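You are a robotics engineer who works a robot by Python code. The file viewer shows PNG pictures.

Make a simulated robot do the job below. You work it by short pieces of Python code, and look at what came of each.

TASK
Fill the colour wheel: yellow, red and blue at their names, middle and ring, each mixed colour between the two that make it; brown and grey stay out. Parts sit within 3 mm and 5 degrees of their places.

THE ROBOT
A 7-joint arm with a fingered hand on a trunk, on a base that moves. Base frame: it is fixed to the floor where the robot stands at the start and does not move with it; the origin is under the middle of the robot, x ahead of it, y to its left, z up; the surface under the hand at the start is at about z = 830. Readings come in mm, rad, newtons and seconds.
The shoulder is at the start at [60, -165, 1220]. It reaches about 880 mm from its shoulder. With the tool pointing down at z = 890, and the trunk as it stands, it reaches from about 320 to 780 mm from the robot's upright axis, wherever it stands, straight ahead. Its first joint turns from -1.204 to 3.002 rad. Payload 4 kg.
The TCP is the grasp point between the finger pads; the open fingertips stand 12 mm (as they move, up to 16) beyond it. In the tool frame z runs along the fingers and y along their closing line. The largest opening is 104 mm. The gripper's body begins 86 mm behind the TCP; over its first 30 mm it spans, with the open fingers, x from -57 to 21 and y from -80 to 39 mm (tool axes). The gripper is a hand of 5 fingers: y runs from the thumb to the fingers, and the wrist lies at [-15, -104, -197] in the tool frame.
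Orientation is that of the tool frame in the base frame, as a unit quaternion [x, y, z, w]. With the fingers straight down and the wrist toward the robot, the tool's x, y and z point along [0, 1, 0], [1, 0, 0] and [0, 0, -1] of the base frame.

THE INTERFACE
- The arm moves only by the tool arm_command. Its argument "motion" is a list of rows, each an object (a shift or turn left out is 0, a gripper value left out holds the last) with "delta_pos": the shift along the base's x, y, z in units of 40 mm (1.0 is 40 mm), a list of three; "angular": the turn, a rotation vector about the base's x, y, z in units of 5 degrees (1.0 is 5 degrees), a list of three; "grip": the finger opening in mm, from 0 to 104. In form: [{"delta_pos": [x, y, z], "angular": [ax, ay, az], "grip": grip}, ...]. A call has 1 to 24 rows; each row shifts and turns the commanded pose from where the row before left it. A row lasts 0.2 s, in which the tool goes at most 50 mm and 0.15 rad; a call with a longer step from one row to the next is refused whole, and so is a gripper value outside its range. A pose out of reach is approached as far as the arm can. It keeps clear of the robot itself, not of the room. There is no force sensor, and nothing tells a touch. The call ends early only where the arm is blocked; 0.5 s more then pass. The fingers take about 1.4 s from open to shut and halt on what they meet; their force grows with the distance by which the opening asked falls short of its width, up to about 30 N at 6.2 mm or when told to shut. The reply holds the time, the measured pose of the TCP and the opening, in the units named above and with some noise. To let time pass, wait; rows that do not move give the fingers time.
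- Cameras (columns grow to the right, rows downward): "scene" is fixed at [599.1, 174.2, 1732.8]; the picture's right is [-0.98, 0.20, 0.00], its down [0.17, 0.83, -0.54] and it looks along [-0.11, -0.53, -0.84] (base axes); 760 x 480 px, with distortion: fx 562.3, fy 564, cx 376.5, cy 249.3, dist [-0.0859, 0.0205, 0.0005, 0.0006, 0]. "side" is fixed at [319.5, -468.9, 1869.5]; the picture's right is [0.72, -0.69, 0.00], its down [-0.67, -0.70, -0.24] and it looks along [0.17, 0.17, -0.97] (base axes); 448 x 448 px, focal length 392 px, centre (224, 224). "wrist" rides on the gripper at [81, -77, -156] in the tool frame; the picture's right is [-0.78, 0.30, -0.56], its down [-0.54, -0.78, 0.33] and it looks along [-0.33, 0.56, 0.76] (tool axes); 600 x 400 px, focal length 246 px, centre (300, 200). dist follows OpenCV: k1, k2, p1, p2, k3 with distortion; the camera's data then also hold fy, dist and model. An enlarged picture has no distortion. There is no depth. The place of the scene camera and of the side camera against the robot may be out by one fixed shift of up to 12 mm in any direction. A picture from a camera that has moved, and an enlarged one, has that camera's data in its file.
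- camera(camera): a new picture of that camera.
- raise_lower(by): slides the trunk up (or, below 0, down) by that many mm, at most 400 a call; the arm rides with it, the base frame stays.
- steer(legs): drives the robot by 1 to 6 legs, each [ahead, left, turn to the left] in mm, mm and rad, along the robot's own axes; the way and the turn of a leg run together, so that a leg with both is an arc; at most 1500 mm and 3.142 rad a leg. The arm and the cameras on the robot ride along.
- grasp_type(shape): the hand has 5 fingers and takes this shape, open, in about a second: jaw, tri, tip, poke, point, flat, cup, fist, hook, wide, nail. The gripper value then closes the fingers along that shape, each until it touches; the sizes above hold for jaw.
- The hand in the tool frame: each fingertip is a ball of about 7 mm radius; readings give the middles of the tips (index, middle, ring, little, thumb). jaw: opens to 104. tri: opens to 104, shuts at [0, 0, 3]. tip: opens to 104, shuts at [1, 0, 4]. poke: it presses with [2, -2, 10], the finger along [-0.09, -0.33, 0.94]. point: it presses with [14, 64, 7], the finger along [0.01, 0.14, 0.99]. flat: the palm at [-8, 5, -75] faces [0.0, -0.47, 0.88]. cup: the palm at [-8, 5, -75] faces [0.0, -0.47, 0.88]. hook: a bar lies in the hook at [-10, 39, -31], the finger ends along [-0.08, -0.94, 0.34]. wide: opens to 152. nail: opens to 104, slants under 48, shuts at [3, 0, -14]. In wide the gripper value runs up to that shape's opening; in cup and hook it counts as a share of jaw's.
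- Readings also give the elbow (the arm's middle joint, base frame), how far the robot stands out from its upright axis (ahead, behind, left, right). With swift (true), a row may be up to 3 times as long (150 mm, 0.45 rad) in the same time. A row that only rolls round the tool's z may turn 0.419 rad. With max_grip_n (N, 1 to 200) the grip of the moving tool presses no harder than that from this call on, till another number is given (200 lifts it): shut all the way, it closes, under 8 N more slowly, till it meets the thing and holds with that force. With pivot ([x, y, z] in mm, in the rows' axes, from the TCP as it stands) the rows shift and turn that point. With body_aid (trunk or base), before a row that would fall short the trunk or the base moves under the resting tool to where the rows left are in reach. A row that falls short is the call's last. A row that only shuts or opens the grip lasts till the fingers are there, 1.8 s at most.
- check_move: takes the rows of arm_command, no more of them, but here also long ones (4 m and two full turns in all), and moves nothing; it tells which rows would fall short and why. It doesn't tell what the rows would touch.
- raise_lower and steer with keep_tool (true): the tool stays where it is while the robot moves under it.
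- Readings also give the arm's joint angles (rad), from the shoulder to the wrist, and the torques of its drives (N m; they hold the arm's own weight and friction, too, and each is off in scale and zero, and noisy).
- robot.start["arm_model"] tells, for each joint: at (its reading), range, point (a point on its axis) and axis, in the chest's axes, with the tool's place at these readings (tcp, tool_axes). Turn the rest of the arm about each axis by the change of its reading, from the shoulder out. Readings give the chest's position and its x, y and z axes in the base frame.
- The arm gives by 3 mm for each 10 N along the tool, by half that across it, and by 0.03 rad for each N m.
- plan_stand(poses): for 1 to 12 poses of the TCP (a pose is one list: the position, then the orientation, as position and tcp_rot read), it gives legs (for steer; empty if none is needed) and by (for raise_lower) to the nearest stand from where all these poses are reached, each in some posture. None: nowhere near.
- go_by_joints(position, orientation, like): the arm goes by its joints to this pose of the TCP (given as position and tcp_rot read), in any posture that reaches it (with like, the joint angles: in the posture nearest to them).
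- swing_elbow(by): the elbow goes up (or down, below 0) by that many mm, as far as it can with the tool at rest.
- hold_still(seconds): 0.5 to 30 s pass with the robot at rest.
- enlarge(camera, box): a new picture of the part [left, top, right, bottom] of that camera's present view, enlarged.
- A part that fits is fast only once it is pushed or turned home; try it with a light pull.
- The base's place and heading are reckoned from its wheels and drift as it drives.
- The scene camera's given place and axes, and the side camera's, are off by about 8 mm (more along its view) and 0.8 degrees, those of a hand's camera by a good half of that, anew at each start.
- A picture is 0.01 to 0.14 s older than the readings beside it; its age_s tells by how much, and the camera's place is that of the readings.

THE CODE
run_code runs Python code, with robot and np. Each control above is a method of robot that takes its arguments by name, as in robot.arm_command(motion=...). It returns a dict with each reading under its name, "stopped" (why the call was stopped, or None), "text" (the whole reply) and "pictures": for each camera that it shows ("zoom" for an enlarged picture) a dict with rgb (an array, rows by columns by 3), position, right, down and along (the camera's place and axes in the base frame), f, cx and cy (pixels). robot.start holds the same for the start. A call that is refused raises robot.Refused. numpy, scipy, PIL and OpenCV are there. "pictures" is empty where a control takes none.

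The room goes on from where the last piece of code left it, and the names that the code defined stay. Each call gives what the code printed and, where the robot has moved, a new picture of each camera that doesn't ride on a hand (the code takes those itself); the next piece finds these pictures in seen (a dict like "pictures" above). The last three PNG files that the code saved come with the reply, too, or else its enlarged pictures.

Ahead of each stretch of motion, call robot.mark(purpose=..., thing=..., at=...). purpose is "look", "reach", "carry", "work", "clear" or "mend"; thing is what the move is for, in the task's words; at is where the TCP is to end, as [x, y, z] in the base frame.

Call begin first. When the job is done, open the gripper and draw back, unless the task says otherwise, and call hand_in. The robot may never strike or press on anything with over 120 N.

Request:
begin()

```text
The code runs in /workdir/runs/start0.
time: 0.0
position: [303.5, -425.0, 1146.7]
tcp_rot: [0.707, 0.707, 0.0, 0.0]
gripper_width: 103.6
shape: jaw
fingertips: [[5.8, 58.3, 3.1], [-11.3, 58.9, 3.8], [-27.7, 59.5, -0.4], [-42.9, 57.1, -18.9], [-0.2, -58.6, 2.1]]
joint angles: [-0.302, 1.077, 1.234, 2.225, 1.475, -1.918, 0.192]
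joint torques: [2.96, 19.3, 3.69, -0.1, -0.23, 0.66, 0.05]
elbow: [22.5, -476.0, 1082.1]
trunk travel left (down, up): [-715.0, 195.0]
robot x, y, heading: [-0.2, 1.3, -0.001]
stands out: [380.0, 240.0, 240.0, 543.0]
chest position: [0.9, -4.6, 1219.6]
chest axes: [[1.0, 0.0, -0.0005], [0.0, 1.0, 0.004], [0.0005, -0.004, 1.0]]
at 0 s; pictures: scene, side
```

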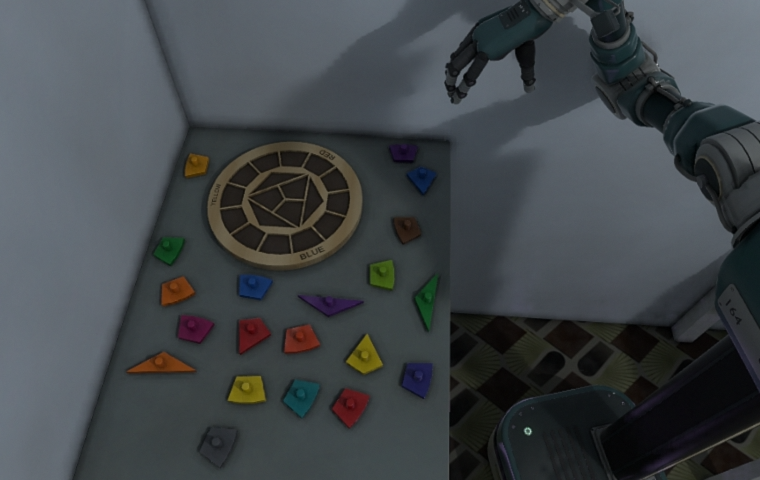

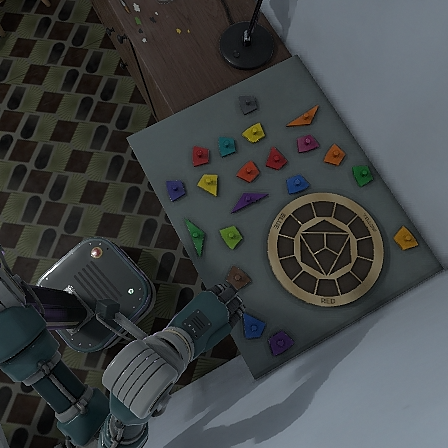

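```python
import numpy as np, cv2, pickle
from PIL import Image
print(robot.start.keys())
for k,v in robot.start.items():
    if k not in('pictures','text'): print(k,v)
for k,p in robot.start['pictures'].items():
    print(k,{a:(b if a!='rgb' else b.shape) for a,b in p.items()})
r=robot.enlarge(camera='scene',box=[195,130,375,280])
z=r['pictures']['zoom']
print({a:(b if a!='rgb' else b.shape) for a,b in z.items()})
Image.fromarray(z['rgb']).save('a.png')
r=robot.enlarge(camera='side',box=[260,185,390,315])
z=r['pictures']['zoom']
print({a:(b if a!='rgb' else b.shape) for a,b in z.items()})
Image.fromarray(z['rgb']).save('b.png')
r=robot.camera(camera='wrist')
z=r['pictures']['wrist']
print({a:(b if a!='rgb' else b.shape) for a,b in z.items()})
Image.fromarray(z['rgb']).save('c.png')
```

```text
dict_keys(['stopped', 'text', 'time', 'position', 'tcp_rot', 'gripper_width', 'shape', 'fingertips', 'joint angles', 'joint torques', 'elbow', 'trunk travel left (down, up)', 'robot x, y, heading', 'stands out', 'chest position', 'chest axes', 'pictures', 'arm_model'])
stopped None
time 0.0
position [303.5, -425.0, 1146.7]
tcp_rot [0.707, 0.707, 0.0, 0.0]
gripper_width 103.6
shape jaw
fingertips [[5.8, 58.3, 3.1], [-11.3, 58.9, 3.8], [-27.7, 59.5, -0.4], [-42.9, 57.1, -18.9], [-0.2, -58.6, 2.1]]
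joint angles [-0.302, 1.077, 1.234, 2.225, 1.475, -1.918, 0.192]
joint torques [2.96, 19.3, 3.69, -0.1, -0.23, 0.66, 0.05]
elbow [22.5, -476.0, 1082.1]
trunk travel left (down, up) [-715.0, 195.0]
robot x, y, heading [-0.2, 1.3, -0.001]
stands out [380.0, 240.0, 240.0, 543.0]
chest position [0.9, -4.6, 1219.6]
chest axes [[1.0, 0.0, -0.0005], [0.0, 1.0, 0.004], [0.0005, -0.004, 1.0]]
arm_model {'at': [-0.30264, 1.07739, 1.2336, 2.22512, 1.47498, -1.91724, 0.19164], 'range': [[-1.15192, 2.96706], [-0.40143, 2.56563], [-2.56563, 2.56563], [0.03491, 2.51327], [-2.86234, 2.86234], [-2.00713, 2.00713], [-3.00197, 3.00197]], 'point': [[59.4, -90.2, 0.3], [59.4, -160.2, 0.6], [45.0, -250.2, -45.2], [22.7, -469.1, -138.0], [81.9, -469.6, -52.1], [197.8, -429.4, 127.6], [230.9, -429.7, 83.7]], 'axis': [[0.0, -1.0, 0.004], [-0.9547, 0.0012, 0.2976], [-0.1409, -0.8825, -0.4486], [-0.8142, -0.1545, 0.5597], [0.5327, 0.1847, 0.8259], [0.1521, -0.9809, 0.1213], [0.6021, -0.0054, -0.7984]], 'slides': [False, False, False, False, False, False, False], 'tcp': [302.3, -415.7, -69.7], 'tool_axes': [[0.0, 1.0, -0.0068], [1.0, 0.0, 0.0004], [0.0004, -0.0068, -1.0]]}
scene {'position': array([ 599.1,  174.2, 1732.8]), 'right': array([-0.9799,  0.1995,  0.    ]), 'down': array([ 0.1684,  0.8269, -0.5365]), 'along': array([-0.1071, -0.5257, -0.8439]), 'f': 562.3, 'cx': 376.5, 'cy': 249.3, 'fy': 564.0, 'dist': array([-0.0859,  0.0205,  0.0005,  0.0006,  0.    ]), 'model': 'radial', 'age_s': 0.084, 'rgb': (480, 760, 3)}
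wrist {'position': array([ 226.3, -343.1, 1303.2]), 'right': array([ 0.2958, -0.7767,  0.556 ]), 'down': array([-0.7771, -0.5343, -0.3328]), 'along': array([ 0.5555, -0.3337, -0.7617]), 'f': 245.9, 'cx': 300.0, 'cy': 200.0, 'age_s': 0.094, 'rgb': (400, 600, 3)}
side {'position': array([ 319.5, -468.9, 1869.5]), 'right': array([ 0.7212, -0.6927,  0.    ]), 'down': array([-0.6723, -0.7   , -0.2409]), 'along': array([ 0.1669,  0.1738, -0.9705]), 'f': 391.7, 'cx': 224.0, 'cy': 224.0, 'age_s': 0.088, 'rgb': (448, 448, 3)}
{'position': array([ 599.1,  174.2, 1732.8]), 'right': array([-0.9799,  0.1995,  0.    ]), 'down': array([ 0.1684,  0.8269, -0.5365]), 'along': array([-0.1071, -0.5257, -0.8439]), 'f': 1778.3, 'cx': 673.1, 'cy': 381.2, 'age_s': 0.084, 'rgb': (479, 760, 3)}
{'position': array([ 319.5, -468.9, 1869.5]), 'right': array([ 0.7212, -0.6927,  0.    ]), 'down': array([-0.6723, -0.7   , -0.2409]), 'along': array([ 0.1669,  0.1738, -0.9705]), 'f': 1349.9, 'cx': -124.1, 'cy': 134.4, 'age_s': 0.088, 'rgb': (448, 448, 3)}
{'position': array([ 226.3, -343.1, 1303.2]), 'right': array([ 0.2958, -0.7767,  0.556 ]), 'down': array([-0.7771, -0.5343, -0.3328]), 'along': array([ 0.5555, -0.3337, -0.7617]), 'f': 245.9, 'cx': 300.0, 'cy': 200.0, 'age_s': 0.094, 'rgb': (400, 600, 3)}
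at 0 s; pictures: a.png, b.png, c.png
```

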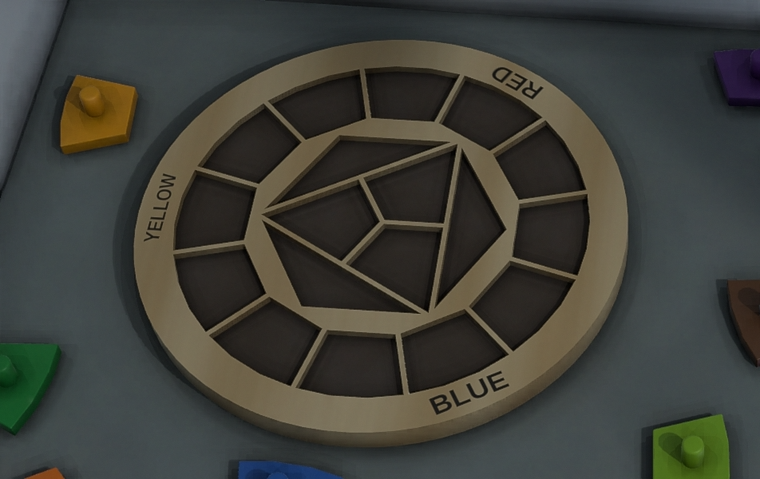

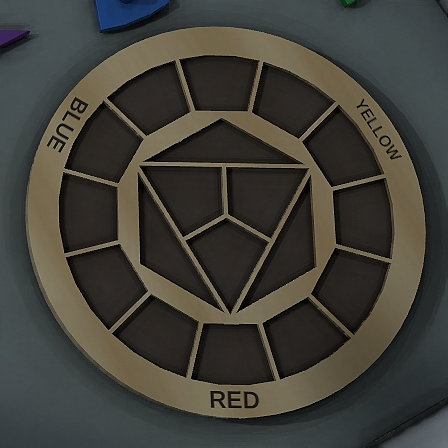

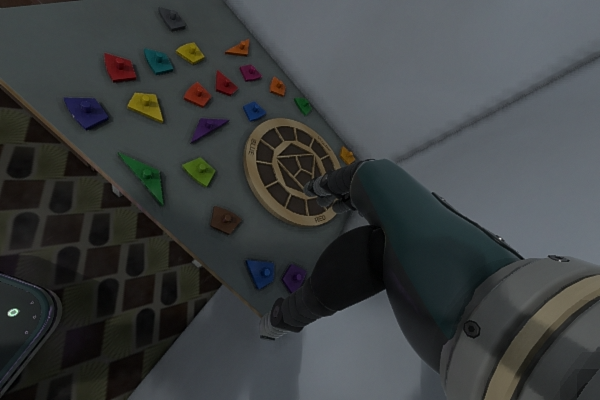

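```python
def cam_of(p):
    return dict(pos=np.array(p['position'],float),R=np.array([p['right'],p['down'],p['along']],float),f=p['f'],fy=p.get('fy',p['f']),cx=p['cx'],cy=p['cy'],dist=p.get('dist',None),rgb=p['rgb'])
def tiles(cam,x0,y0,x1,y1,w,h,ov=8):
    out=[]
    for y in np.arange(y0,y1-ov,h-ov):
        for x in np.arange(x0,x1-ov,w-ov):
            W,H=(760,480) if cam=='scene' else (448,448)
            xx=min(x,W-w);yy=min(y,H-h)
            r=robot.enlarge(camera=cam,box=[int(xx),int(yy),int(xx+w),int(yy+h)])
            out.append(r['pictures']['zoom'])
    return out
T_scene=tiles('scene',70,115,460,480,127,80,14)
T_side=tiles('side',120,50,448,385,75,75,10)
print(len(T_scene),len(T_side),T_scene[0]['f'],T_side[0]['f'])
pickle.dump((T_scene,T_side,robot.start['pictures']),open('tiles0.pkl','wb'))
def mosaic(T):
    # one big pinhole picture
    f=np.median([t['f'] for t in T])
    ext=[]
    for t in T:
        h,w=t['rgb'].shape[:2]; s=f/t['f']
        ext.append([(-t['cx'])*s,(-t['cy'])*s,(w-t['cx'])*s,(h-t['cy'])*s])
    ext=np.array(ext); x0,y0=ext[:,:2].min(0); x1,y1=ext[:,2:].max(0)
    W,H=int(x1-x0),int(y1-y0); cx,cy=-x0,-y0
    acc=np.zeros((H,W,3),np.float32); wt=np.zeros((H,W),np.float32)
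    for t in T:
        h,w=t['rgb'].shape[:2]; s=f/t['f']
        # pixel centre convention: continuous coords, index = u-0.5
        M=np.array([[s,0,cx-s*t['cx']+0.5*s-0.5],[0,s,cy-s*t['cy']+0.5*s-0.5]])
        yy,xx=np.mgrid[:h,:w]; m=np.minimum(np.minimum(xx+1,w-xx),np.minimum(yy+1,h-yy)).astype(np.float32); m=np.minimum(m,40)
        a=cv2.warpAffine(t['rgb'].astype(np.float32),M,(W,H),flags=cv2.INTER_CUBIC,borderMode=cv2.BORDER_REPLICATE); b=cv2.warpAffine(m,M,(W,H))
        acc+=a*b[...,None]; wt+=b
    img=np.clip(acc/np.maximum(wt,1e-6)[...,None],0,255).astype(np.uint8)
    t=T[0]
    return dict(pos=np.array(t['position'],float),R=np.array([t['right'],t['down'],t['along']],float),f=f,cx=cx,cy=cy,rgb=img)
Ms=mosaic(T_scene); Md=mosaic(T_side)
print(Ms['rgb'].shape,Md['rgb'].shape)
def proj(c,P):
    q=(np.asarray(P,float)-c['pos'])@c['R'].T
    return np.stack([c['f']*q[...,0]/q[...,2]+c['cx'],c['f']*q[...,1]/q[...,2]+c['cy']],-1)
def ray(c,uv):
    uv=np.asarray(uv,float)
    d=np.stack([(uv[...,0]-c['cx'])/c['f'],(uv[...,1]-c['cy'])/c['f'],np.ones(uv.shape[:-1])],-1)@c['R']
    return d/np.linalg.norm(d,axis=-1,keepdims=True)
def back(c,uv,z):
    d=ray(c,uv); t=(z-c['pos'][2])/d[...,2]
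    return c['pos']+d*t[...,None]
def ortho(c,z,xr,yr,s):
    # picture up = +x, picture left = +y
    xs=xr[1]-(np.arange(int((xr[1]-xr[0])*s))+.5)/s; ys=yr[1]-(np.arange(int((yr[1]-yr[0])*s))+.5)/s
    X,Y=np.meshgrid(xs,ys,indexing='ij')
    uv=proj(c,np.stack([X,Y,np.full_like(X,z)],-1))-0.5
    return cv2.remap(c['rgb'],uv[...,0].astype(np.float32),uv[...,1].astype(np.float32),cv2.INTER_LINEAR)
def gam(im,g=0.7): return (255*(im/255.)**g).astype(np.uint8)
Image.fromarray(gam(ortho(Ms,840,(330,950),(-700,150),1.5))).save('a.png')
Image.fromarray(gam(ortho(Md,840,(330,950),(-700,150),1.5))).save('b.png')
```

```text
24 25 3166.9 2339.8
(2208, 2822, 3) (2001, 1959, 3)
at 0 s; pictures: a.png, b.png
```

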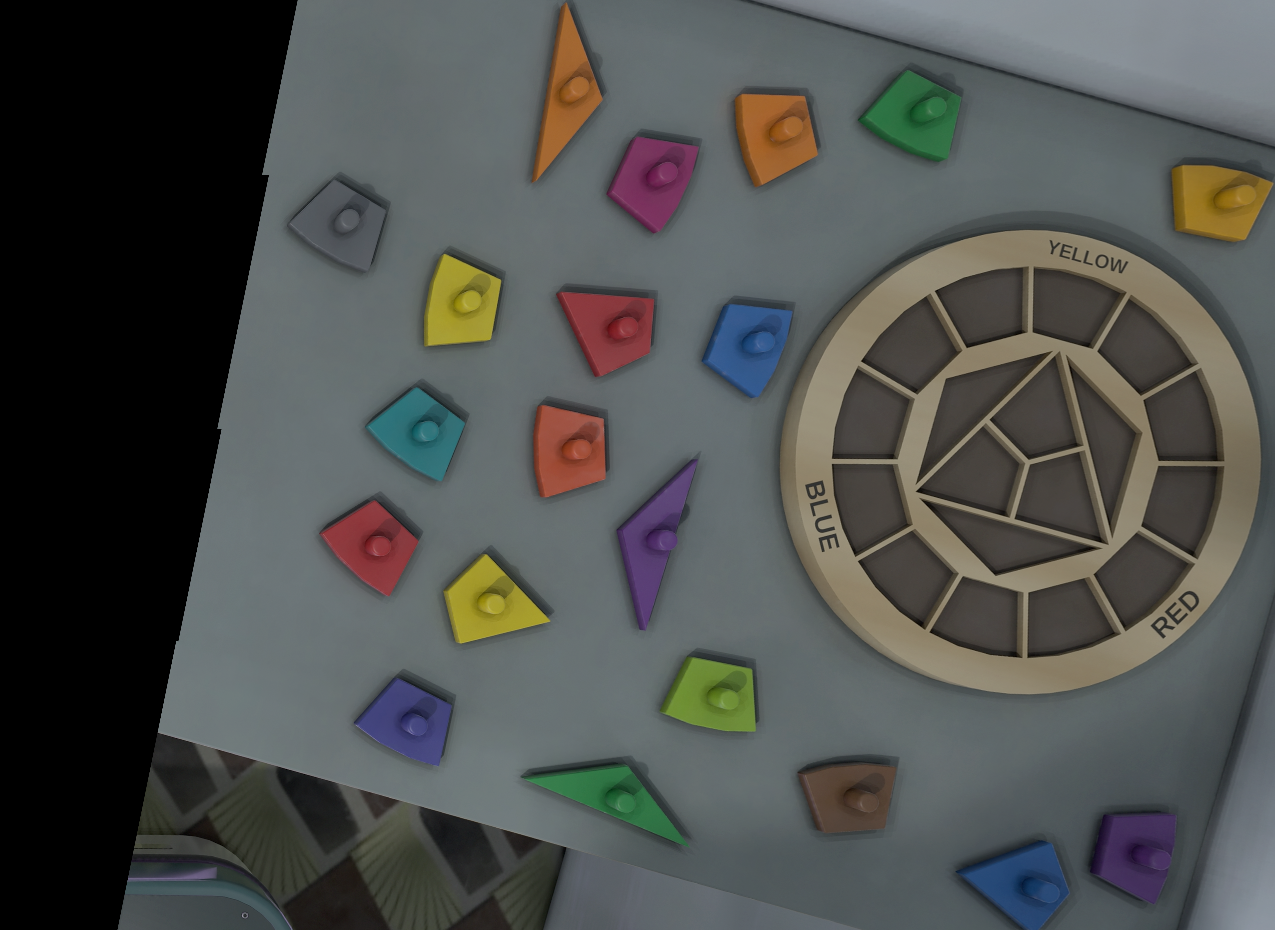

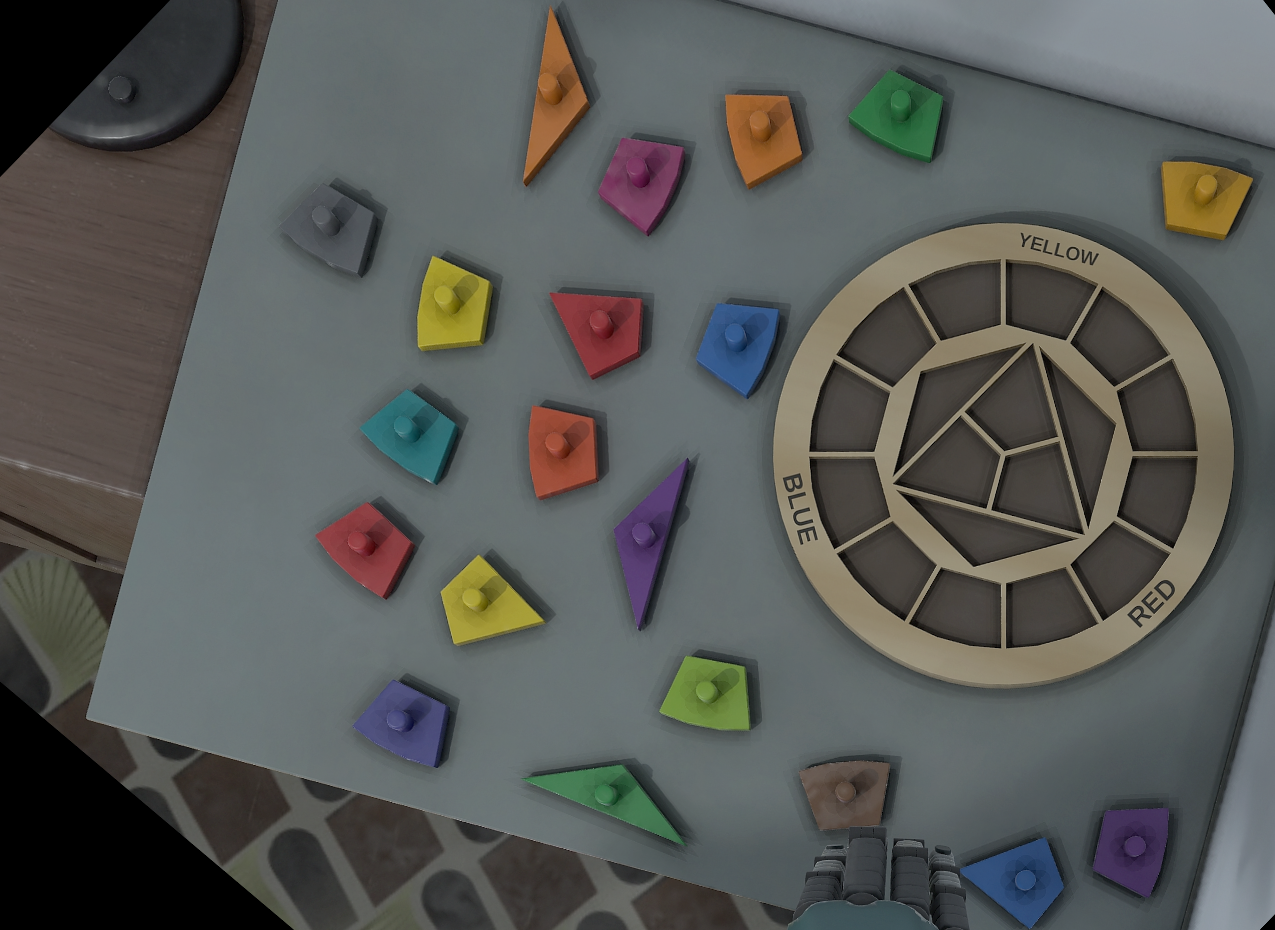

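```python
r=robot.enlarge(camera='scene',box=[380,0,760,480]); Image.fromarray(gam(r['pictures']['zoom']['rgb'],0.6)).save('a.png')
r=robot.enlarge(camera='side',box=[0,0,448,448]); Image.fromarray(cv2.resize(gam(r['pictures']['zoom']['rgb'],0.55),None,fx=2,fy=2,interpolation=cv2.INTER_CUBIC)).save('b.png')
r=robot.enlarge(camera='wrist',box=[50,30,260,170]); Image.fromarray(cv2.resize(gam(r['pictures']['zoom']['rgb'],0.6),None,fx=2,fy=2,interpolation=cv2.INTER_CUBIC)).save('c.png')
```

```text
at 0 s; pictures: a.png, b.png, c.png
```

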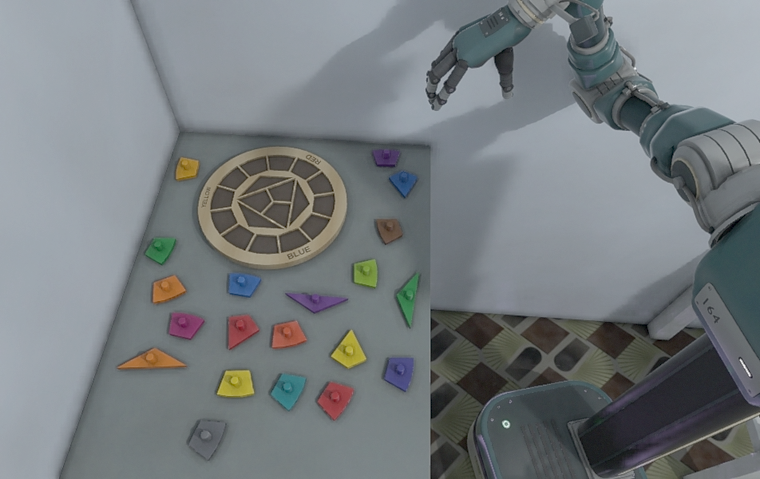

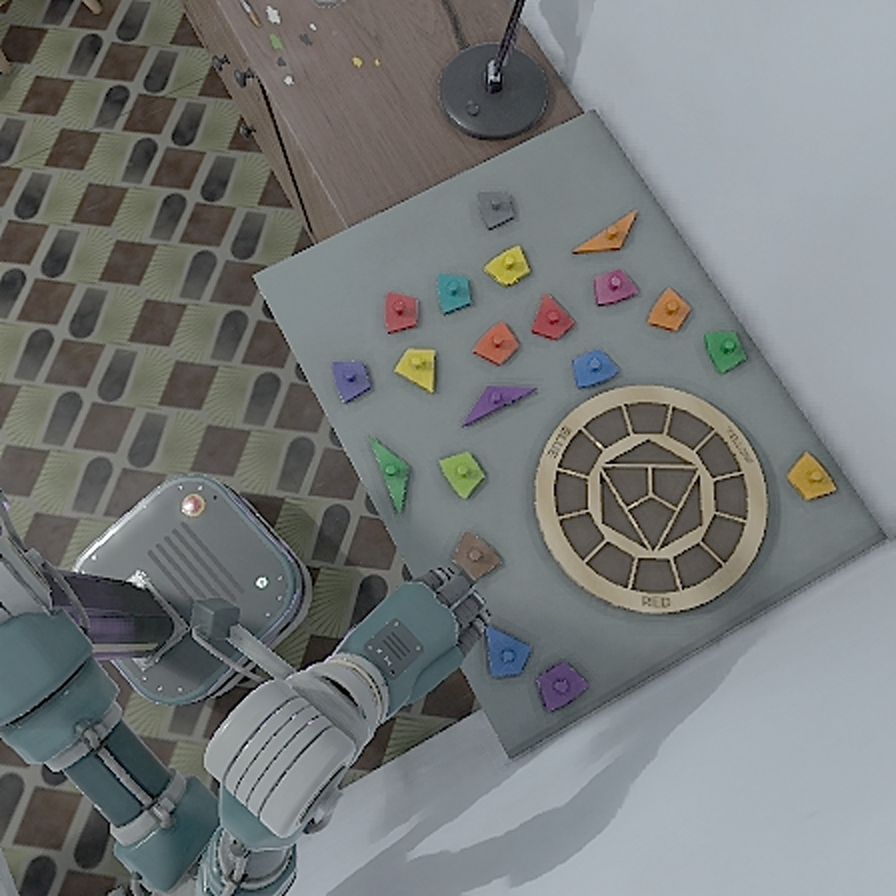

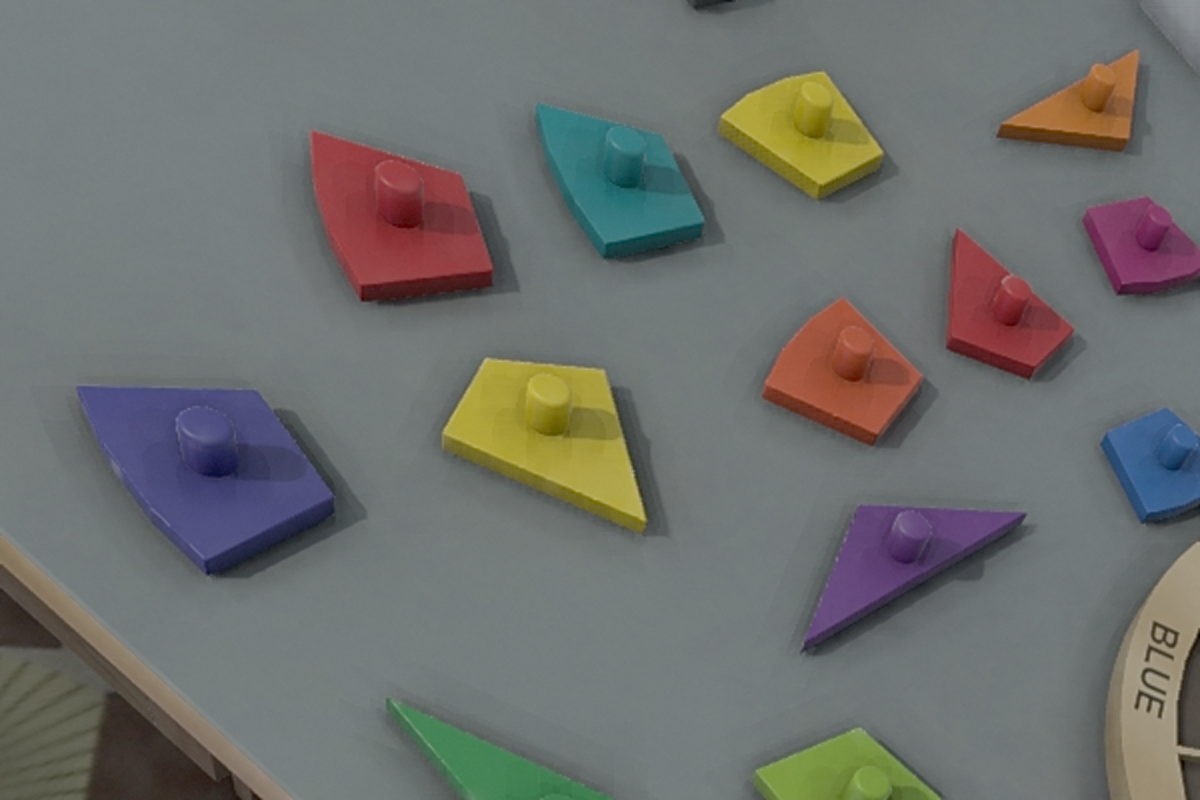

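```python
def wtiles(x0,y0,x1,y1,w=100,h=67,ov=8):
    out=[]
    nx=max(1,int(np.ceil((x1-x0-ov)/(w-ov)))); ny=max(1,int(np.ceil((y1-y0-ov)/(h-ov))))
    xs=np.linspace(x0,x1-w,nx) if nx>1 else [(x0+x1-w)/2]
    ys=np.linspace(y0,y1-h,ny) if ny>1 else [(y0+y1-h)/2]
    for y in ys:
        for x in xs:
            xx=int(np.clip(x,0,600-w));yy=int(np.clip(y,0,400-h))
            r=robot.enlarge(camera='wrist',box=[xx,yy,xx+w,yy+h])
            out.append(r['pictures']['zoom'])
    return out,r
T_w0,r=wtiles(50,0,370,310)
print(len(T_w0), r.keys())
print(np.array([t['position'] for t in T_w0]).std(0), np.array([t['along'] for t in T_w0]).std(0), set(t['f'] for t in T_w0))
print(r['text'])
Mw0=mosaic(T_w0)
Image.fromarray(gam(ortho(Md,845,(470,820),(-700,-350),3.2))).save('a.png')
Image.fromarray(gam(ortho(Ms,845,(470,820),(-700,-350),3.2))).save('b.png')
Image.fromarray(gam(ortho(Mw0,840,(330,950),(-700,150),1.5))).save('c.png')
```

```text
24 dict_keys(['stopped', 'text', '5.97 times; it has an f, cx and cy of its own', 'pictures'])
[8.52651283e-14 1.13686838e-13 4.54747351e-13] [2.22044605e-16 1.11022302e-16 1.11022302e-16] {1468.2}
5.97 times; it has an f, cx and cy of its own
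at 0 s; pictures: a.png, b.png, c.png
```

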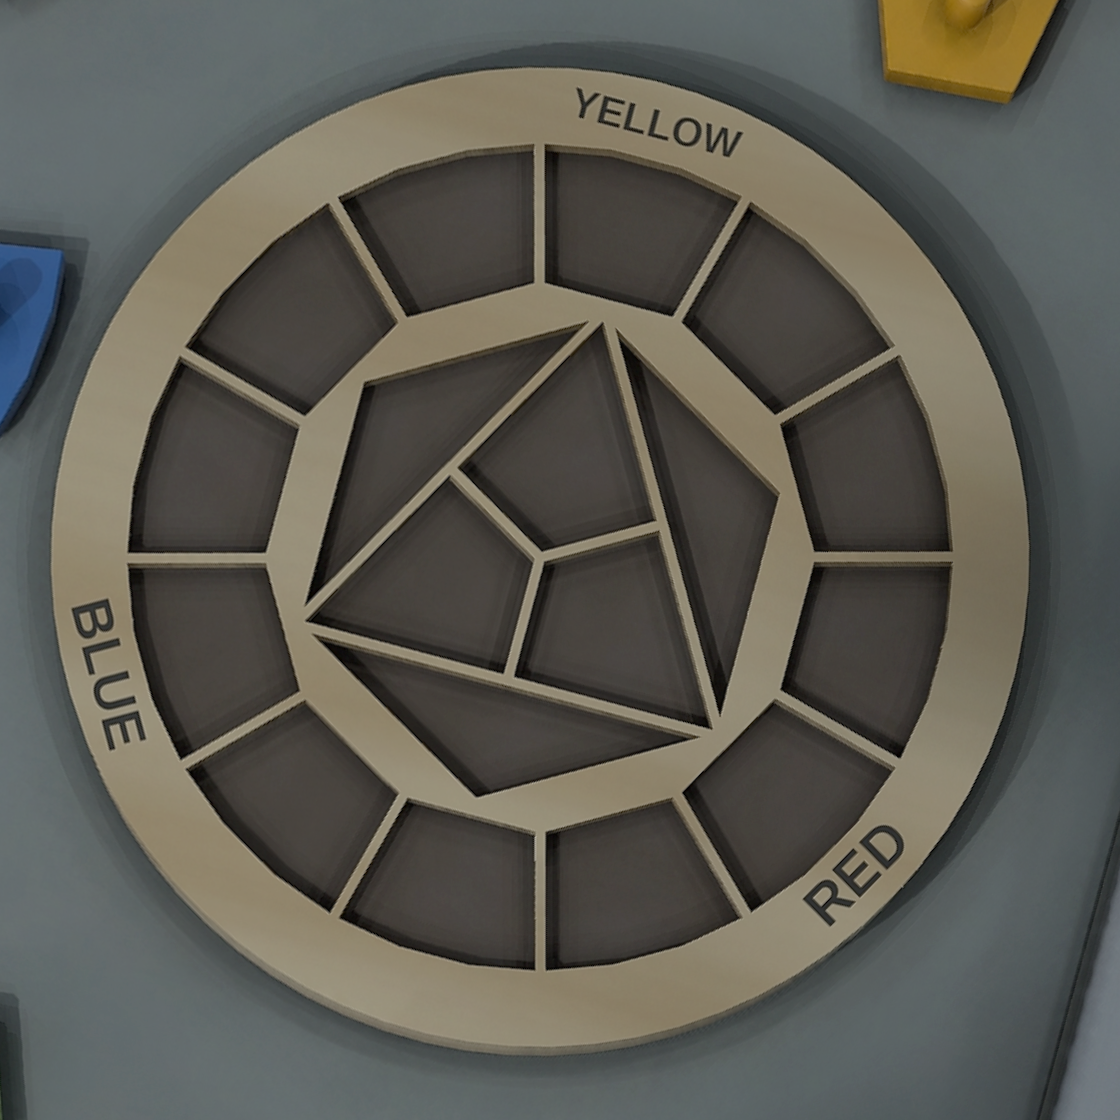

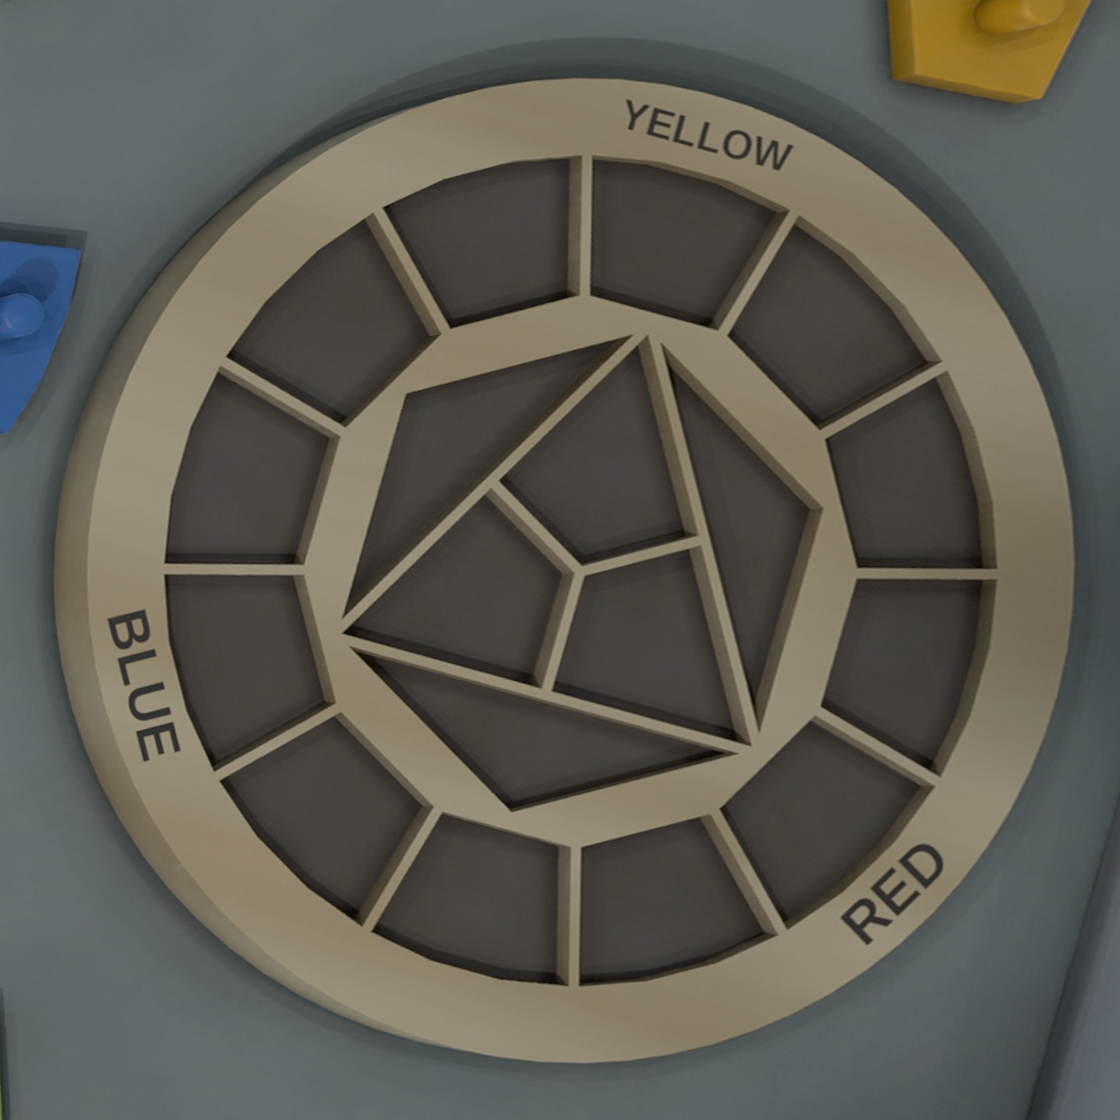

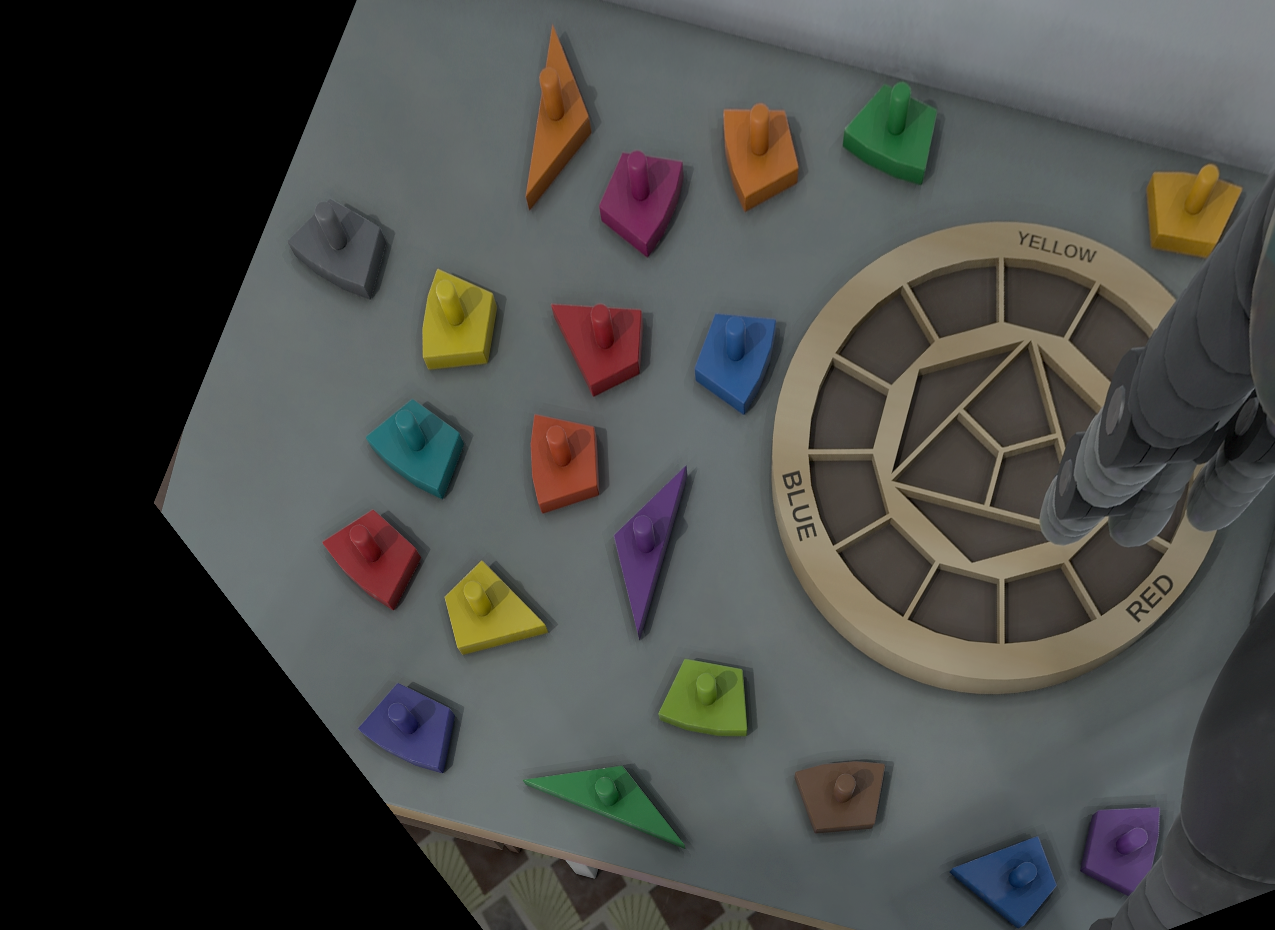

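```python
src=r'''
import numpy as np, cv2
from scipy.spatial.transform import Rotation as Rot
from scipy.optimize import least_squares
from scipy.ndimage import map_coordinates, gaussian_filter1d
from scipy.spatial import ConvexHull
def rz(a):
    c,s=np.cos(a),np.sin(a); return np.array([[c,-s,0],[s,c,0],[0,0,1.]])
def poly(kind,p):
    if kind=='R': return np.array([[p[0],-p[1]],[p[2],-p[3]],[p[4],-p[5]],[p[4],p[5]],[p[2],p[3]],[p[0],p[1]]])
    if kind=='K': return np.array([[p[0],0],[p[1],-p[2]],[p[3],0],[p[1],p[2]]])
    if kind=='T': return np.array([[p[0],-p[1]],[p[2],0],[p[0],p[1]]])
def centroid(P):
    x,y=P[:,0],P[:,1];x1,y1=np.roll(x,-1),np.roll(y,-1);c=x*y1-x1*y
    return np.array([((x+x1)*c).sum(),((y+y1)*c).sum()])/(3*c.sum())
def orth(R):
    U,_,V=np.linalg.svd(R); return U@V
def samp(img,pts):
    p=(pts-0.5).astype(np.float32)
    return cv2.remap(img,p[...,0],p[...,1],cv2.INTER_LINEAR)
'''
open('lib1.py','w').write(src); exec(src)
SH={'R':np.array([84,19.5,123,30,126.5,11.]),'K':np.array([3.5,21.1,30.5,74]),'T':np.array([43,58,76.5])}
seeds={'YO':('R',1205,198),'V':('R',1133,850),'Bk':('K',1020,880),'brown':('R',845,795),'G':('R',898,115),'O':('R',763,135),'B':('R',738,345),'YG':('R',708,695),
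'Gt':('T',608,795),'Vt':('T',645,538),'RV':('R',642,180),'Rk':('K',602,328),'RO':('R',562,450),'Yk':('K',480,603),'BV':('R',403,722),'Ot':('T',555,95),'Y':('R',452,303),'BG':('R',410,433),'R':('R',364,548),'grey':('R',330,228)}
O=ortho(Md,840,(330,950),(-700,150),1.5).astype(np.float32)
ch=O/np.maximum(O.sum(2,keepdims=True),1)
tab=np.median(ch[500:560,230:290].reshape(-1,3),0)
mask=(np.linalg.norm(ch-tab,axis=2)>0.07).astype(np.uint8)
n,lab=cv2.connectedComponents(mask)
PC={}
for k,(kind,c,r_) in seeds.items():
    if k=='grey': continue
    m=(lab==lab[r_,c]); rr,cc=np.nonzero(m); 
    sel=(abs(rr-r_)<100)&(abs(cc-c)<100); rr=rr[sel];cc=cc[sel]
    x=950-(rr+.5)/1.5;y=150-(cc+.5)/1.5; cen=np.array([x.mean(),y.mean()])
    P=poly(kind,SH[kind]);P=P-centroid(P); best=None
    for a in np.radians(np.arange(-180,180,1)):
        Q=P@rz(a)[:2,:2].T+cen
        im=np.zeros(m.shape,np.uint8)
        cv2.fillPoly(im,[np.round(np.stack([(150-Q[:,1])*1.5-.5,(950-Q[:,0])*1.5-.5],1)*16).astype(np.int32)],1,shift=4)
        s=im[rr,cc].sum()/(len(rr)+im[r_-110 if r_>110 else 0:r_+110,c-110:c+110].sum()-im[rr,cc].sum())
        if best is None or s>best[0]: best=(s,a)
    PC[k]=dict(kind=kind,pose=np.array([cen[0],cen[1],best[1]]))
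    print(k,kind,cen.round(1),round(np.degrees(best[1])),round(best[0],2), np.median(O[rr,cc],0))
```

```text
YO R [ 818.  -651.6] -14 0.85 [114.  80.  19.]
V R [ 384.6 -605.5] -102 0.91 [37. 24. 57.]
Bk K [ 363.1 -530. ] 82 0.91 [22. 43. 82.]
brown R [ 421.2 -414.4] 4 0.96 [59. 47. 40.]
G R [ 872.3 -450.6] 159 0.85 [22. 72. 35.]
O R [ 859.3 -358.2] 106 0.87 [124.  64.  24.]
B R [ 720.  -343.2] -111 0.86 [ 26.  54. 101.]
YG R [ 486.5 -323.2] 168 0.9 [ 76. 106.  35.]
Gt T [ 419.  -257.3] -22 0.91 [37. 85. 49.]
Vt T [ 590.3 -282.7] 74 0.84 [53. 33. 76.]
RV R [ 829.1 -278.5] -109 0.86 [84. 34. 61.]
Rk K [ 730.5 -251.5] 58 0.88 [99. 28. 31.]
RO R [ 648.9 -224.5] 94 0.87 [121.  44.  29.]
Yk K [ 546.5 -173.3] -106 0.89 [133. 122.  29.]
BV R [ 467.4 -121.5] 156 0.9 [44. 46. 86.]
Ot T [ 882.7 -219.3] -99 0.81 [123.  66.  28.]
Y R [ 744.9 -151.8] 88 0.84 [129. 117.  22.]
BG R [ 659.6 -126. ] 147 0.88 [23. 77. 82.]
R R [584.2 -95.6] 136 0.87 [105.  34.  36.]
at 0 s; pictures: none, as the robot has not moved
```

```python
src=r'''
from scipy.sparse import lil_matrix
# slots: name -> (kind, angle from the yellow direction, counter-clockwise seen from above)
SLOT={'Y':('R',0),'YG':('R',30),'G':('R',60),'BG':('R',90),'B':('R',120),'BV':('R',150),'V':('R',180),'RV':('R',210),'R':('R',240),'RO':('R',270),'O':('R',300),'YO':('R',330),
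'Yk':('K',0),'Bk':('K',120),'Rk':('K',240),'Gt':('T',60),'Vt':('T',180),'Ot':('T',300)}
def vcam(X,v):
    """true camera of a view"""
    c=X['cam_'+v['cam']]; R=v['R0']; p=v['p0']
    R2=Rot.from_rotvec(c[3:6]).as_matrix()@R; p2=p+c[:3]@R
    key='v_'+v['name']
    if key in X:
        e=X[key]; D=Rot.from_rotvec(e[3:6]).as_matrix(); t=v['tcp']
        p2=t+D@(p2-t)+e[:3]; R2=R2@D.T
    if v.get('epoch') is not None and v['epoch'] in X:
        e=X[v['epoch']]; D=rz(e[2]); p2=D@p2+np.array([e[0],e[1],0]); R2=R2@D.T
    return dict(pos=p2,R=R2,f=v['f']*(1+c[6]),cx=v['cx'],cy=v['cy'],rgb=v['rgb'])
def board_verts(X):
    b=X['board']; out=[]
    for k,(kind,a) in SLOT.items():
        P=poly(kind,X['pk'+kind])@rz(b[2]+np.radians(a))[:2,:2].T+b[:2]
        out.append(P)
    P=np.concatenate(out); zt=X['z'][0]+X['z'][2]
    return np.concatenate([np.c_[P,np.full(len(P),zt)],np.c_[P,np.full(len(P),zt-X['z'][3])]])
BOFF={};_o=0
for _k,(_kind,_a) in SLOT.items():
    _n={'R':6,'K':4,'T':3}[_kind]; BOFF[_k]=(_o,_n); _o+=_n
NB=_o
def local_verts(X,kind):
    P=poly(kind,X['sh'+kind]); P=P-centroid(P)
    return np.concatenate([np.c_[P,np.full(len(P),X['z'][1])],np.c_[P,np.zeros(len(P))]])
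def kind_of(o):
    k=o.split('_')[1]; return SLOT[k][0] if k in SLOT else 'R'
def obj_verts(X,o):
    if o=='board': return board_verts(X)
    L=local_verts(X,kind_of(o)); p=X[o]
    if o[0]=='p': return L@rz(p[2]).T+np.array([p[0],p[1],X['z'][0]])
    if o[0]=='s': return L@rz(p[2]).T+np.array([p[0],p[1],X['z'][0]+X['z'][2]-X['z'][3]])
    return L@(Rot.from_rotvec([p[4],p[5],0]).as_matrix()@rz(p[2])).T+np.array([p[0],p[1],p[3]])
def profiles(img,a,b,rng,step=3.,margin=0.12,mpx=3):
    L=np.linalg.norm(b-a); m=max(margin*L,mpx)
    if L-2*m<2: return None
    n=int(np.clip((L-2*m)/step,2,24)); t=(b-a)/L; nn=np.array([t[1],-t[0]])
    s=np.linspace(m,L-m,n); base=a+s[:,None]*t
    d=np.arange(-rng-4,rng+4.01,0.25)
    pts=base[:,None]+d[None,:,None]*nn
    H,W=img.shape[:2]
    ok=(pts[...,0].min(1)>2)&(pts[...,0].max(1)<W-2)&(pts[...,1].min(1)>2)&(pts[...,1].max(1)<H-2)
    if ok.sum()<1: return None
    pts=pts[ok];base=base[ok]
    pr=sum(samp(img,pts+o*t).astype(np.float32) for o in(-1.2,0,1.2))/3
    return base,nn,d,pr
def peak(g,d,lo,hi):
    m=(d>=lo)&(d<=hi); idx=np.nonzero(m)[0]; i=idx[np.argmax(g[idx])]
    if i<=0 or i>=len(d)-1 or g[i]<g[i-1] or g[i]<g[i+1]: return None,0
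    den=g[i-1]-2*g[i]+g[i+1]
    return d[i]+(0.25*0.5*(g[i-1]-g[i+1])/den if den<0 else 0),g[i]
def chroma(c): return (c+3)/(c+3).sum(-1,keepdims=True)
def piece_col(c,V):
    n=len(V)//2; cen=V[:n].mean(0); pts=np.concatenate([cen+(V[:n]-cen)*s for s in(.5,.6,.7)]+[cen+((V[:n]+np.roll(V[:n],1,0))/2-cen)*.7])
    col=samp(c['rgb'],proj(c,pts)[None])[0].astype(np.float32); chh=chroma(col)
    sat=np.linalg.norm(chh-1/3,axis=1); return np.median(chh[sat>=np.median(sat)],0)
def meas_piece(X,v,o,rng,col=None,V=None,top_only=False):
    c=vcam(X,v); V=obj_verts(X,o) if V is None else V
    if (((V-c['pos'])@c['R'][2])<20).any(): return []
    uv=proj(c,V); H,W=c['rgb'].shape[:2]
    if uv[:,0].max()<0 or uv[:,1].max()<0 or uv[:,0].min()>W or uv[:,1].min()>H: return []
    if col is None: col=piece_col(c,V)
    sat=np.linalg.norm(col-1/3)
    if sat<0.06: return []
    hull=ConvexHull(uv).vertices; out=[]; n=len(V)//2
    for i,j in zip(hull,np.roll(hull,-1)):
        if (i<n)!=(j<n): continue
        if top_only and i>=n: continue
        r=profiles(c['rgb'],uv[i],uv[j],rng)
        if r is None: continue
        base,nn,d,pr=r   # nn points outward
        if nn@(uv[i]-uv.mean(0))<0: nn=-nn; pr=pr[:,::-1]
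        prs=gaussian_filter1d(pr,3,axis=1); sim=1-np.clip(np.linalg.norm(chroma(prs)-col,axis=-1)/sat,0,1.2)
        g1=-np.gradient(gaussian_filter1d(sim,3,axis=1),axis=1)
        g2=np.linalg.norm(np.gradient(prs,axis=1),axis=-1)
        pts=[]
        for q in range(len(base)):
            e,s=peak(g1[q],d,-rng,rng)
            if e is None: continue
            if np.interp(e-3.5,d,sim[q])<0.5 or np.interp(e+3.5,d,sim[q])>0.42: continue
            e2,s2=peak(g2[q],d,e-2,e+1.25)
            if e2 is None: continue
            pts.append(base[q]+e2*nn)
        if len(pts)>=2: out.append((v['name'],o,i,j,np.array(pts)))
    return out
def meas_board(X,v,rng,skip=(),far=True):
    c=vcam(X,v); V=board_verts(X); uv=proj(c,V); out=[]
    dep=(V-c['pos'])@c['R'][2]
    for k,(o,n) in BOFF.items():
        if k in skip or (dep[o:o+n]<20).any(): continue
        cen=uv[o:o+n].mean(0)
        for a in range(n):
            i=o+a;j=o+(a+1)%n
            e=V[j]-V[i]; inw=np.array([-e[1],e[0],0]); 
            t=uv[j]-uv[i]; t=t/np.linalg.norm(t); nn0=np.array([t[1],-t[0]])
            if nn0@(uv[i]-cen)<0: nn0=-nn0
            wall=-(uv[i+NB]-uv[i])@nn0   # >0: wall is seen
            todo=[]
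            if wall<0.3: todo=[(i,j,rng,1)]
            elif far and wall>2*rng+1: todo=[(i,j,rng,0),(i+NB,j+NB,rng,2)]
            for (ii,jj,rg,typ) in todo:
                r=profiles(c['rgb'],uv[ii],uv[jj],rg,step=4,margin=0.2 if typ==2 else .12)
                if r is None: continue
                base,nn,d,pr=r
                if nn@nn0<0: nn=-nn; pr=pr[:,::-1]
                prs=gaussian_filter1d(pr,3,axis=1); y=prs[...,0]*.6+prs[...,1]*.4; g=np.gradient(y,axis=1); pts=[]
                for q in range(len(base)):
                    e_,s=peak(g[q],d,-rg,rg)
                    if e_ is None: continue
                    io=np.searchsorted(d,e_+2.5); ii_=np.searchsorted(d,e_-2.5)
                    co=prs[q,io]; ci=prs[q,ii_]
                    if not(1.2<co[0]/(co[2]+1)<2.1 and 1.02<co[0]/(co[1]+1)<1.4): continue
                    if y[q,io]<(1.5 if typ==1 else 1.15)*y[q,ii_]: continue
                    if typ!=0 and not(0.98<(ci[0]+1)/(ci[2]+1)<1.7): continue
                    pts.append(base[q]+e_*nn)
                if len(pts)>=2: out.append((v['name'],'board',ii,jj,np.array(pts)))
    return out
class Prob:
    def __init__(s,X,views,M,free,prior,sig=0.5):
        s.X=X;s.views=views;s.free=free;s.prior=prior;s.G={}
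        for (vn,o,i,j,pts) in M:
            g=s.G.setdefault((vn,o),[[],[],[],[]]); g[0]+= [i]*len(pts); g[1]+=[j]*len(pts); g[2].append(pts); g[3]+=[min(1,np.sqrt(4/len(pts)))/sig]*len(pts)
        for k,g in s.G.items(): s.G[k]=[np.array(g[0]),np.array(g[1]),np.concatenate(g[2]),np.array(g[3])]
    def deps(s,vn,o):
        v=s.views[vn]; d={'cam_'+v['cam'],'v_'+vn,v.get('epoch'),o,'z'}
        return d|({'pkR','pkK','pkT'} if o=='board' else {'sh'+kind_of(o)})
    def res(s,keys,cc=None,oc=None):
        cc={};oc={};out={}
        for (vn,o) in keys:
            if vn not in cc: cc[vn]=vcam(s.X,s.views[vn])
            if o not in oc: oc[o]=obj_verts(s.X,o)
            uv=proj(cc[vn],oc[o]); I,J,P,w=s.G[(vn,o)]
            t=uv[J]-uv[I]; q=P-uv[I]
            out[(vn,o)]=(t[:,0]*q[:,1]-t[:,1]*q[:,0])/np.linalg.norm(t,axis=1)
        return out
    def solve(s,it=5,k=1.0):
        X=s.X; keys=list(s.G); off={};n=0
        for f in s.free: off[f]=n;n+=len(X[f])
        dep={f:[g for g in keys if f in s.deps(*g)] for f in s.free}
        for _ in range(it):
            r0=s.res(keys); Jg={g:{} for g in keys}
            for f in s.free:
                for a in range(len(X[f])):
                    if not dep[f]: continue
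                    X[f][a]+=1e-5; r1=s.res(dep[f]); X[f][a]-=1e-5
                    for g in dep[f]: Jg[g][off[f]+a]=(r1[g]-r0[g])/1e-5
            H=np.zeros((n,n));b=np.zeros(n)
            for g in keys:
                if not Jg[g]: continue
                idx=np.array(list(Jg[g])); J=np.stack(list(Jg[g].values()),1); w=s.G[g][3]**2/(1+(r0[g]/k)**2)
                H[np.ix_(idx,idx)]+=J.T@(J*w[:,None]); b[idx]+=J.T@(w*r0[g])
            for f in s.free:
                m,sd=s.prior[f] if f in s.prior else (X[f].copy(),np.full(len(X[f]),30.))
                ii=off[f]+np.arange(len(X[f])); H[ii,ii]+=1/np.asarray(sd)**2; b[ii]+=(X[f]-m)/np.asarray(sd)**2
            dx=-np.linalg.solve(H,b)
            for f in s.free: X[f]=X[f]+dx[off[f]:off[f]+len(X[f])]
        C=np.linalg.inv(H); s.C=C; s.off=off; s.sd={f:np.sqrt(np.diag(C))[off[f]:off[f]+len(X[f])] for f in s.free}
        s.r=s.res(keys); return s
    def stats(s):
        o={}
        for (vn,ob),r in s.r.items(): o.setdefault(vn,[]).append(r)
        return {k:(len(np.concatenate(v)),round(float(1.48*np.median(abs(np.concatenate(v)))),2)) for k,v in o.items()}
def mkview(name,cam,M,tcp=None,epoch=None):
    return dict(name=name,cam=cam,R0=orth(M['R']),p0=M['pos'].copy(),f=M['f'],cx=M['cx'],cy=M['cy'],rgb=M['rgb'],tcp=None if tcp is None else np.array(tcp,float),epoch=epoch)
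def draw(X,v,objs,M=(),box=None,scale=1,g=0.7,extra=()):
    c=vcam(X,v); im=gam(c['rgb'],g)
    if box is None: box=[0,0,im.shape[1],im.shape[0]]
    box=[int(max(0,box[0])),int(max(0,box[1])),int(min(im.shape[1],box[2])),int(min(im.shape[0],box[3]))]
    im=np.ascontiguousarray(cv2.resize(im[box[1]:box[3],box[0]:box[2]],None,fx=scale,fy=scale,interpolation=cv2.INTER_CUBIC if scale>1 else cv2.INTER_AREA))
    T=lambda uv:np.round(((uv-box[:2])*scale-.5)*16).astype(np.int32)
    for o in objs:
        V=obj_verts(X,o)
        if (((V-c['pos'])@c['R'][2])<20).any(): continue
        uv=proj(c,V)
        if o=='board':
            for k,(a,n) in BOFF.items(): cv2.polylines(im,[T(uv[a:a+n])],True,(0,255,255),1,cv2.LINE_AA,4)
        else:
            n=len(V)//2; cv2.polylines(im,[T(uv[:n])],True,(255,255,255),1,cv2.LINE_AA,4); cv2.polylines(im,[T(uv[ConvexHull(uv).vertices])],True,(255,255,255),1,cv2.LINE_AA,4)
    for P in extra: cv2.polylines(im,[T(proj(c,P))],True,(0,255,0),1,cv2.LINE_AA,4)
    for m in M:
        if m[0]==v['name']:
            for p in T(m[4]): cv2.circle(im,tuple(int(a) for a in p),20,(255,0,255),-1,cv2.LINE_AA,4)
    return im
'''
open('lib2.py','w').write(src); exec(src)
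np.set_printoptions(suppress=True,precision=3,linewidth=160)
X={'cam_scene':np.zeros(7),'cam_side':np.zeros(7),'cam_wrist':np.zeros(7),'z':np.array([830,10,18,8.]),'board':np.array([645.9,-518.75,np.radians(-15)]),
'pkR':np.array([83.3,20.3,124.6,31.4,128.3,11.2]),'pkK':np.array([2,20.6,32.2,76.]),'pkT':np.array([41.7,62,77.8])}
for k in SH: X['sh'+k]=SH[k].astype(float).copy()
for k in PC: X['p_'+k]=PC[k]['pose'].copy()
VW={'scene0':mkview('scene0','scene',Ms),'side0':mkview('side0','side',Md),'w0':mkview('w0','wrist',Mw0,robot.start['position'])}
objs=['p_'+k for k in PC]
d8=np.radians(0.8)
PR={'cam_scene':(np.zeros(7),[9,9,12,d8*.7,d8*.7,d8*.7,1e-4]),'cam_side':(np.zeros(7),[9,9,12,d8*.7,d8*.7,d8*.7,1e-4]),'cam_wrist':(np.zeros(7),[3,3,4,d8*.4,d8*.4,d8*.4,1e-4])}
# coarse start: centroids of the colour blobs in each view
def blobcen(v,o):
    c=vcam(X,v); V=obj_verts(X,o); uv=proj(c,V); col=piece_col(c,V); cen=uv.mean(0)
    r=int(np.ptp(uv,axis=0).max()*.5+60); x0,y0=max(0,int(cen[0])-r),max(0,int(cen[1])-r)
    sub=c['rgb'][y0:y0+2*r,x0:x0+2*r].astype(np.float32); m=(np.linalg.norm(chroma(sub)-col,axis=-1)<.55*np.linalg.norm(col-1/3)).astype(np.uint8)
    n,lab,st,ce=cv2.connectedComponentsWithStats(m); i=1+np.argmax(st[1:,4]-1e9*(np.linalg.norm(ce[1:]+[x0,y0]-cen,axis=1)>70))
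    return ce[i]+[x0+.5,y0+.5]
names=[k for k in PC if k!='brown']
obs={(vn,k):blobcen(VW[vn],'p_'+k) for vn in VW for k in names}
def f(p):
    X['cam_scene'][:6]=p[:6];X['cam_side'][:6]=p[6:12];X['cam_wrist'][:6]=p[12:18];X['z'][0]=p[18]
    out=[p[:6]/PR['cam_scene'][1][:6],p[6:12]/PR['cam_side'][1][:6],p[12:18]/PR['cam_wrist'][1][:6],[(p[18]-830)/10]]
    for i,k in enumerate(names): X['p_'+k][:2]=p[19+2*i:21+2*i]
    for vn in VW:
        c=vcam(X,VW[vn])
        for k in names:
            uv=proj(c,obj_verts(X,'p_'+k)); out.append((centroid(uv[ConvexHull(uv).vertices])-obs[(vn,k)])/2)
    return np.concatenate(out)
p0=np.r_[np.zeros(18),830,np.concatenate([X['p_'+k][:2] for k in names])]
s=least_squares(f,p0,loss='soft_l1',x_scale='jac'); f(s.x); print(s.x[:19],np.median(abs(s.fun)))
Image.fromarray(draw(X,VW['scene0'],objs+['board'],scale=.5)).save('a.png')
Image.fromarray(draw(X,VW['side0'],objs+['board'],scale=.6)).save('b.png')
Image.fromarray(draw(X,VW['w0'],objs+['board'],scale=.6)).save('c.png')
```

```text
[ -4.343   7.679   5.897   0.002  -0.002   0.013  -0.525  -2.983   8.289   0.002  -0.     -0.001   1.073   0.454  -2.646  -0.      0.002  -0.003 825.136] 0.15500976196364036
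at 0 s; pictures: a.png, b.png, c.png
```

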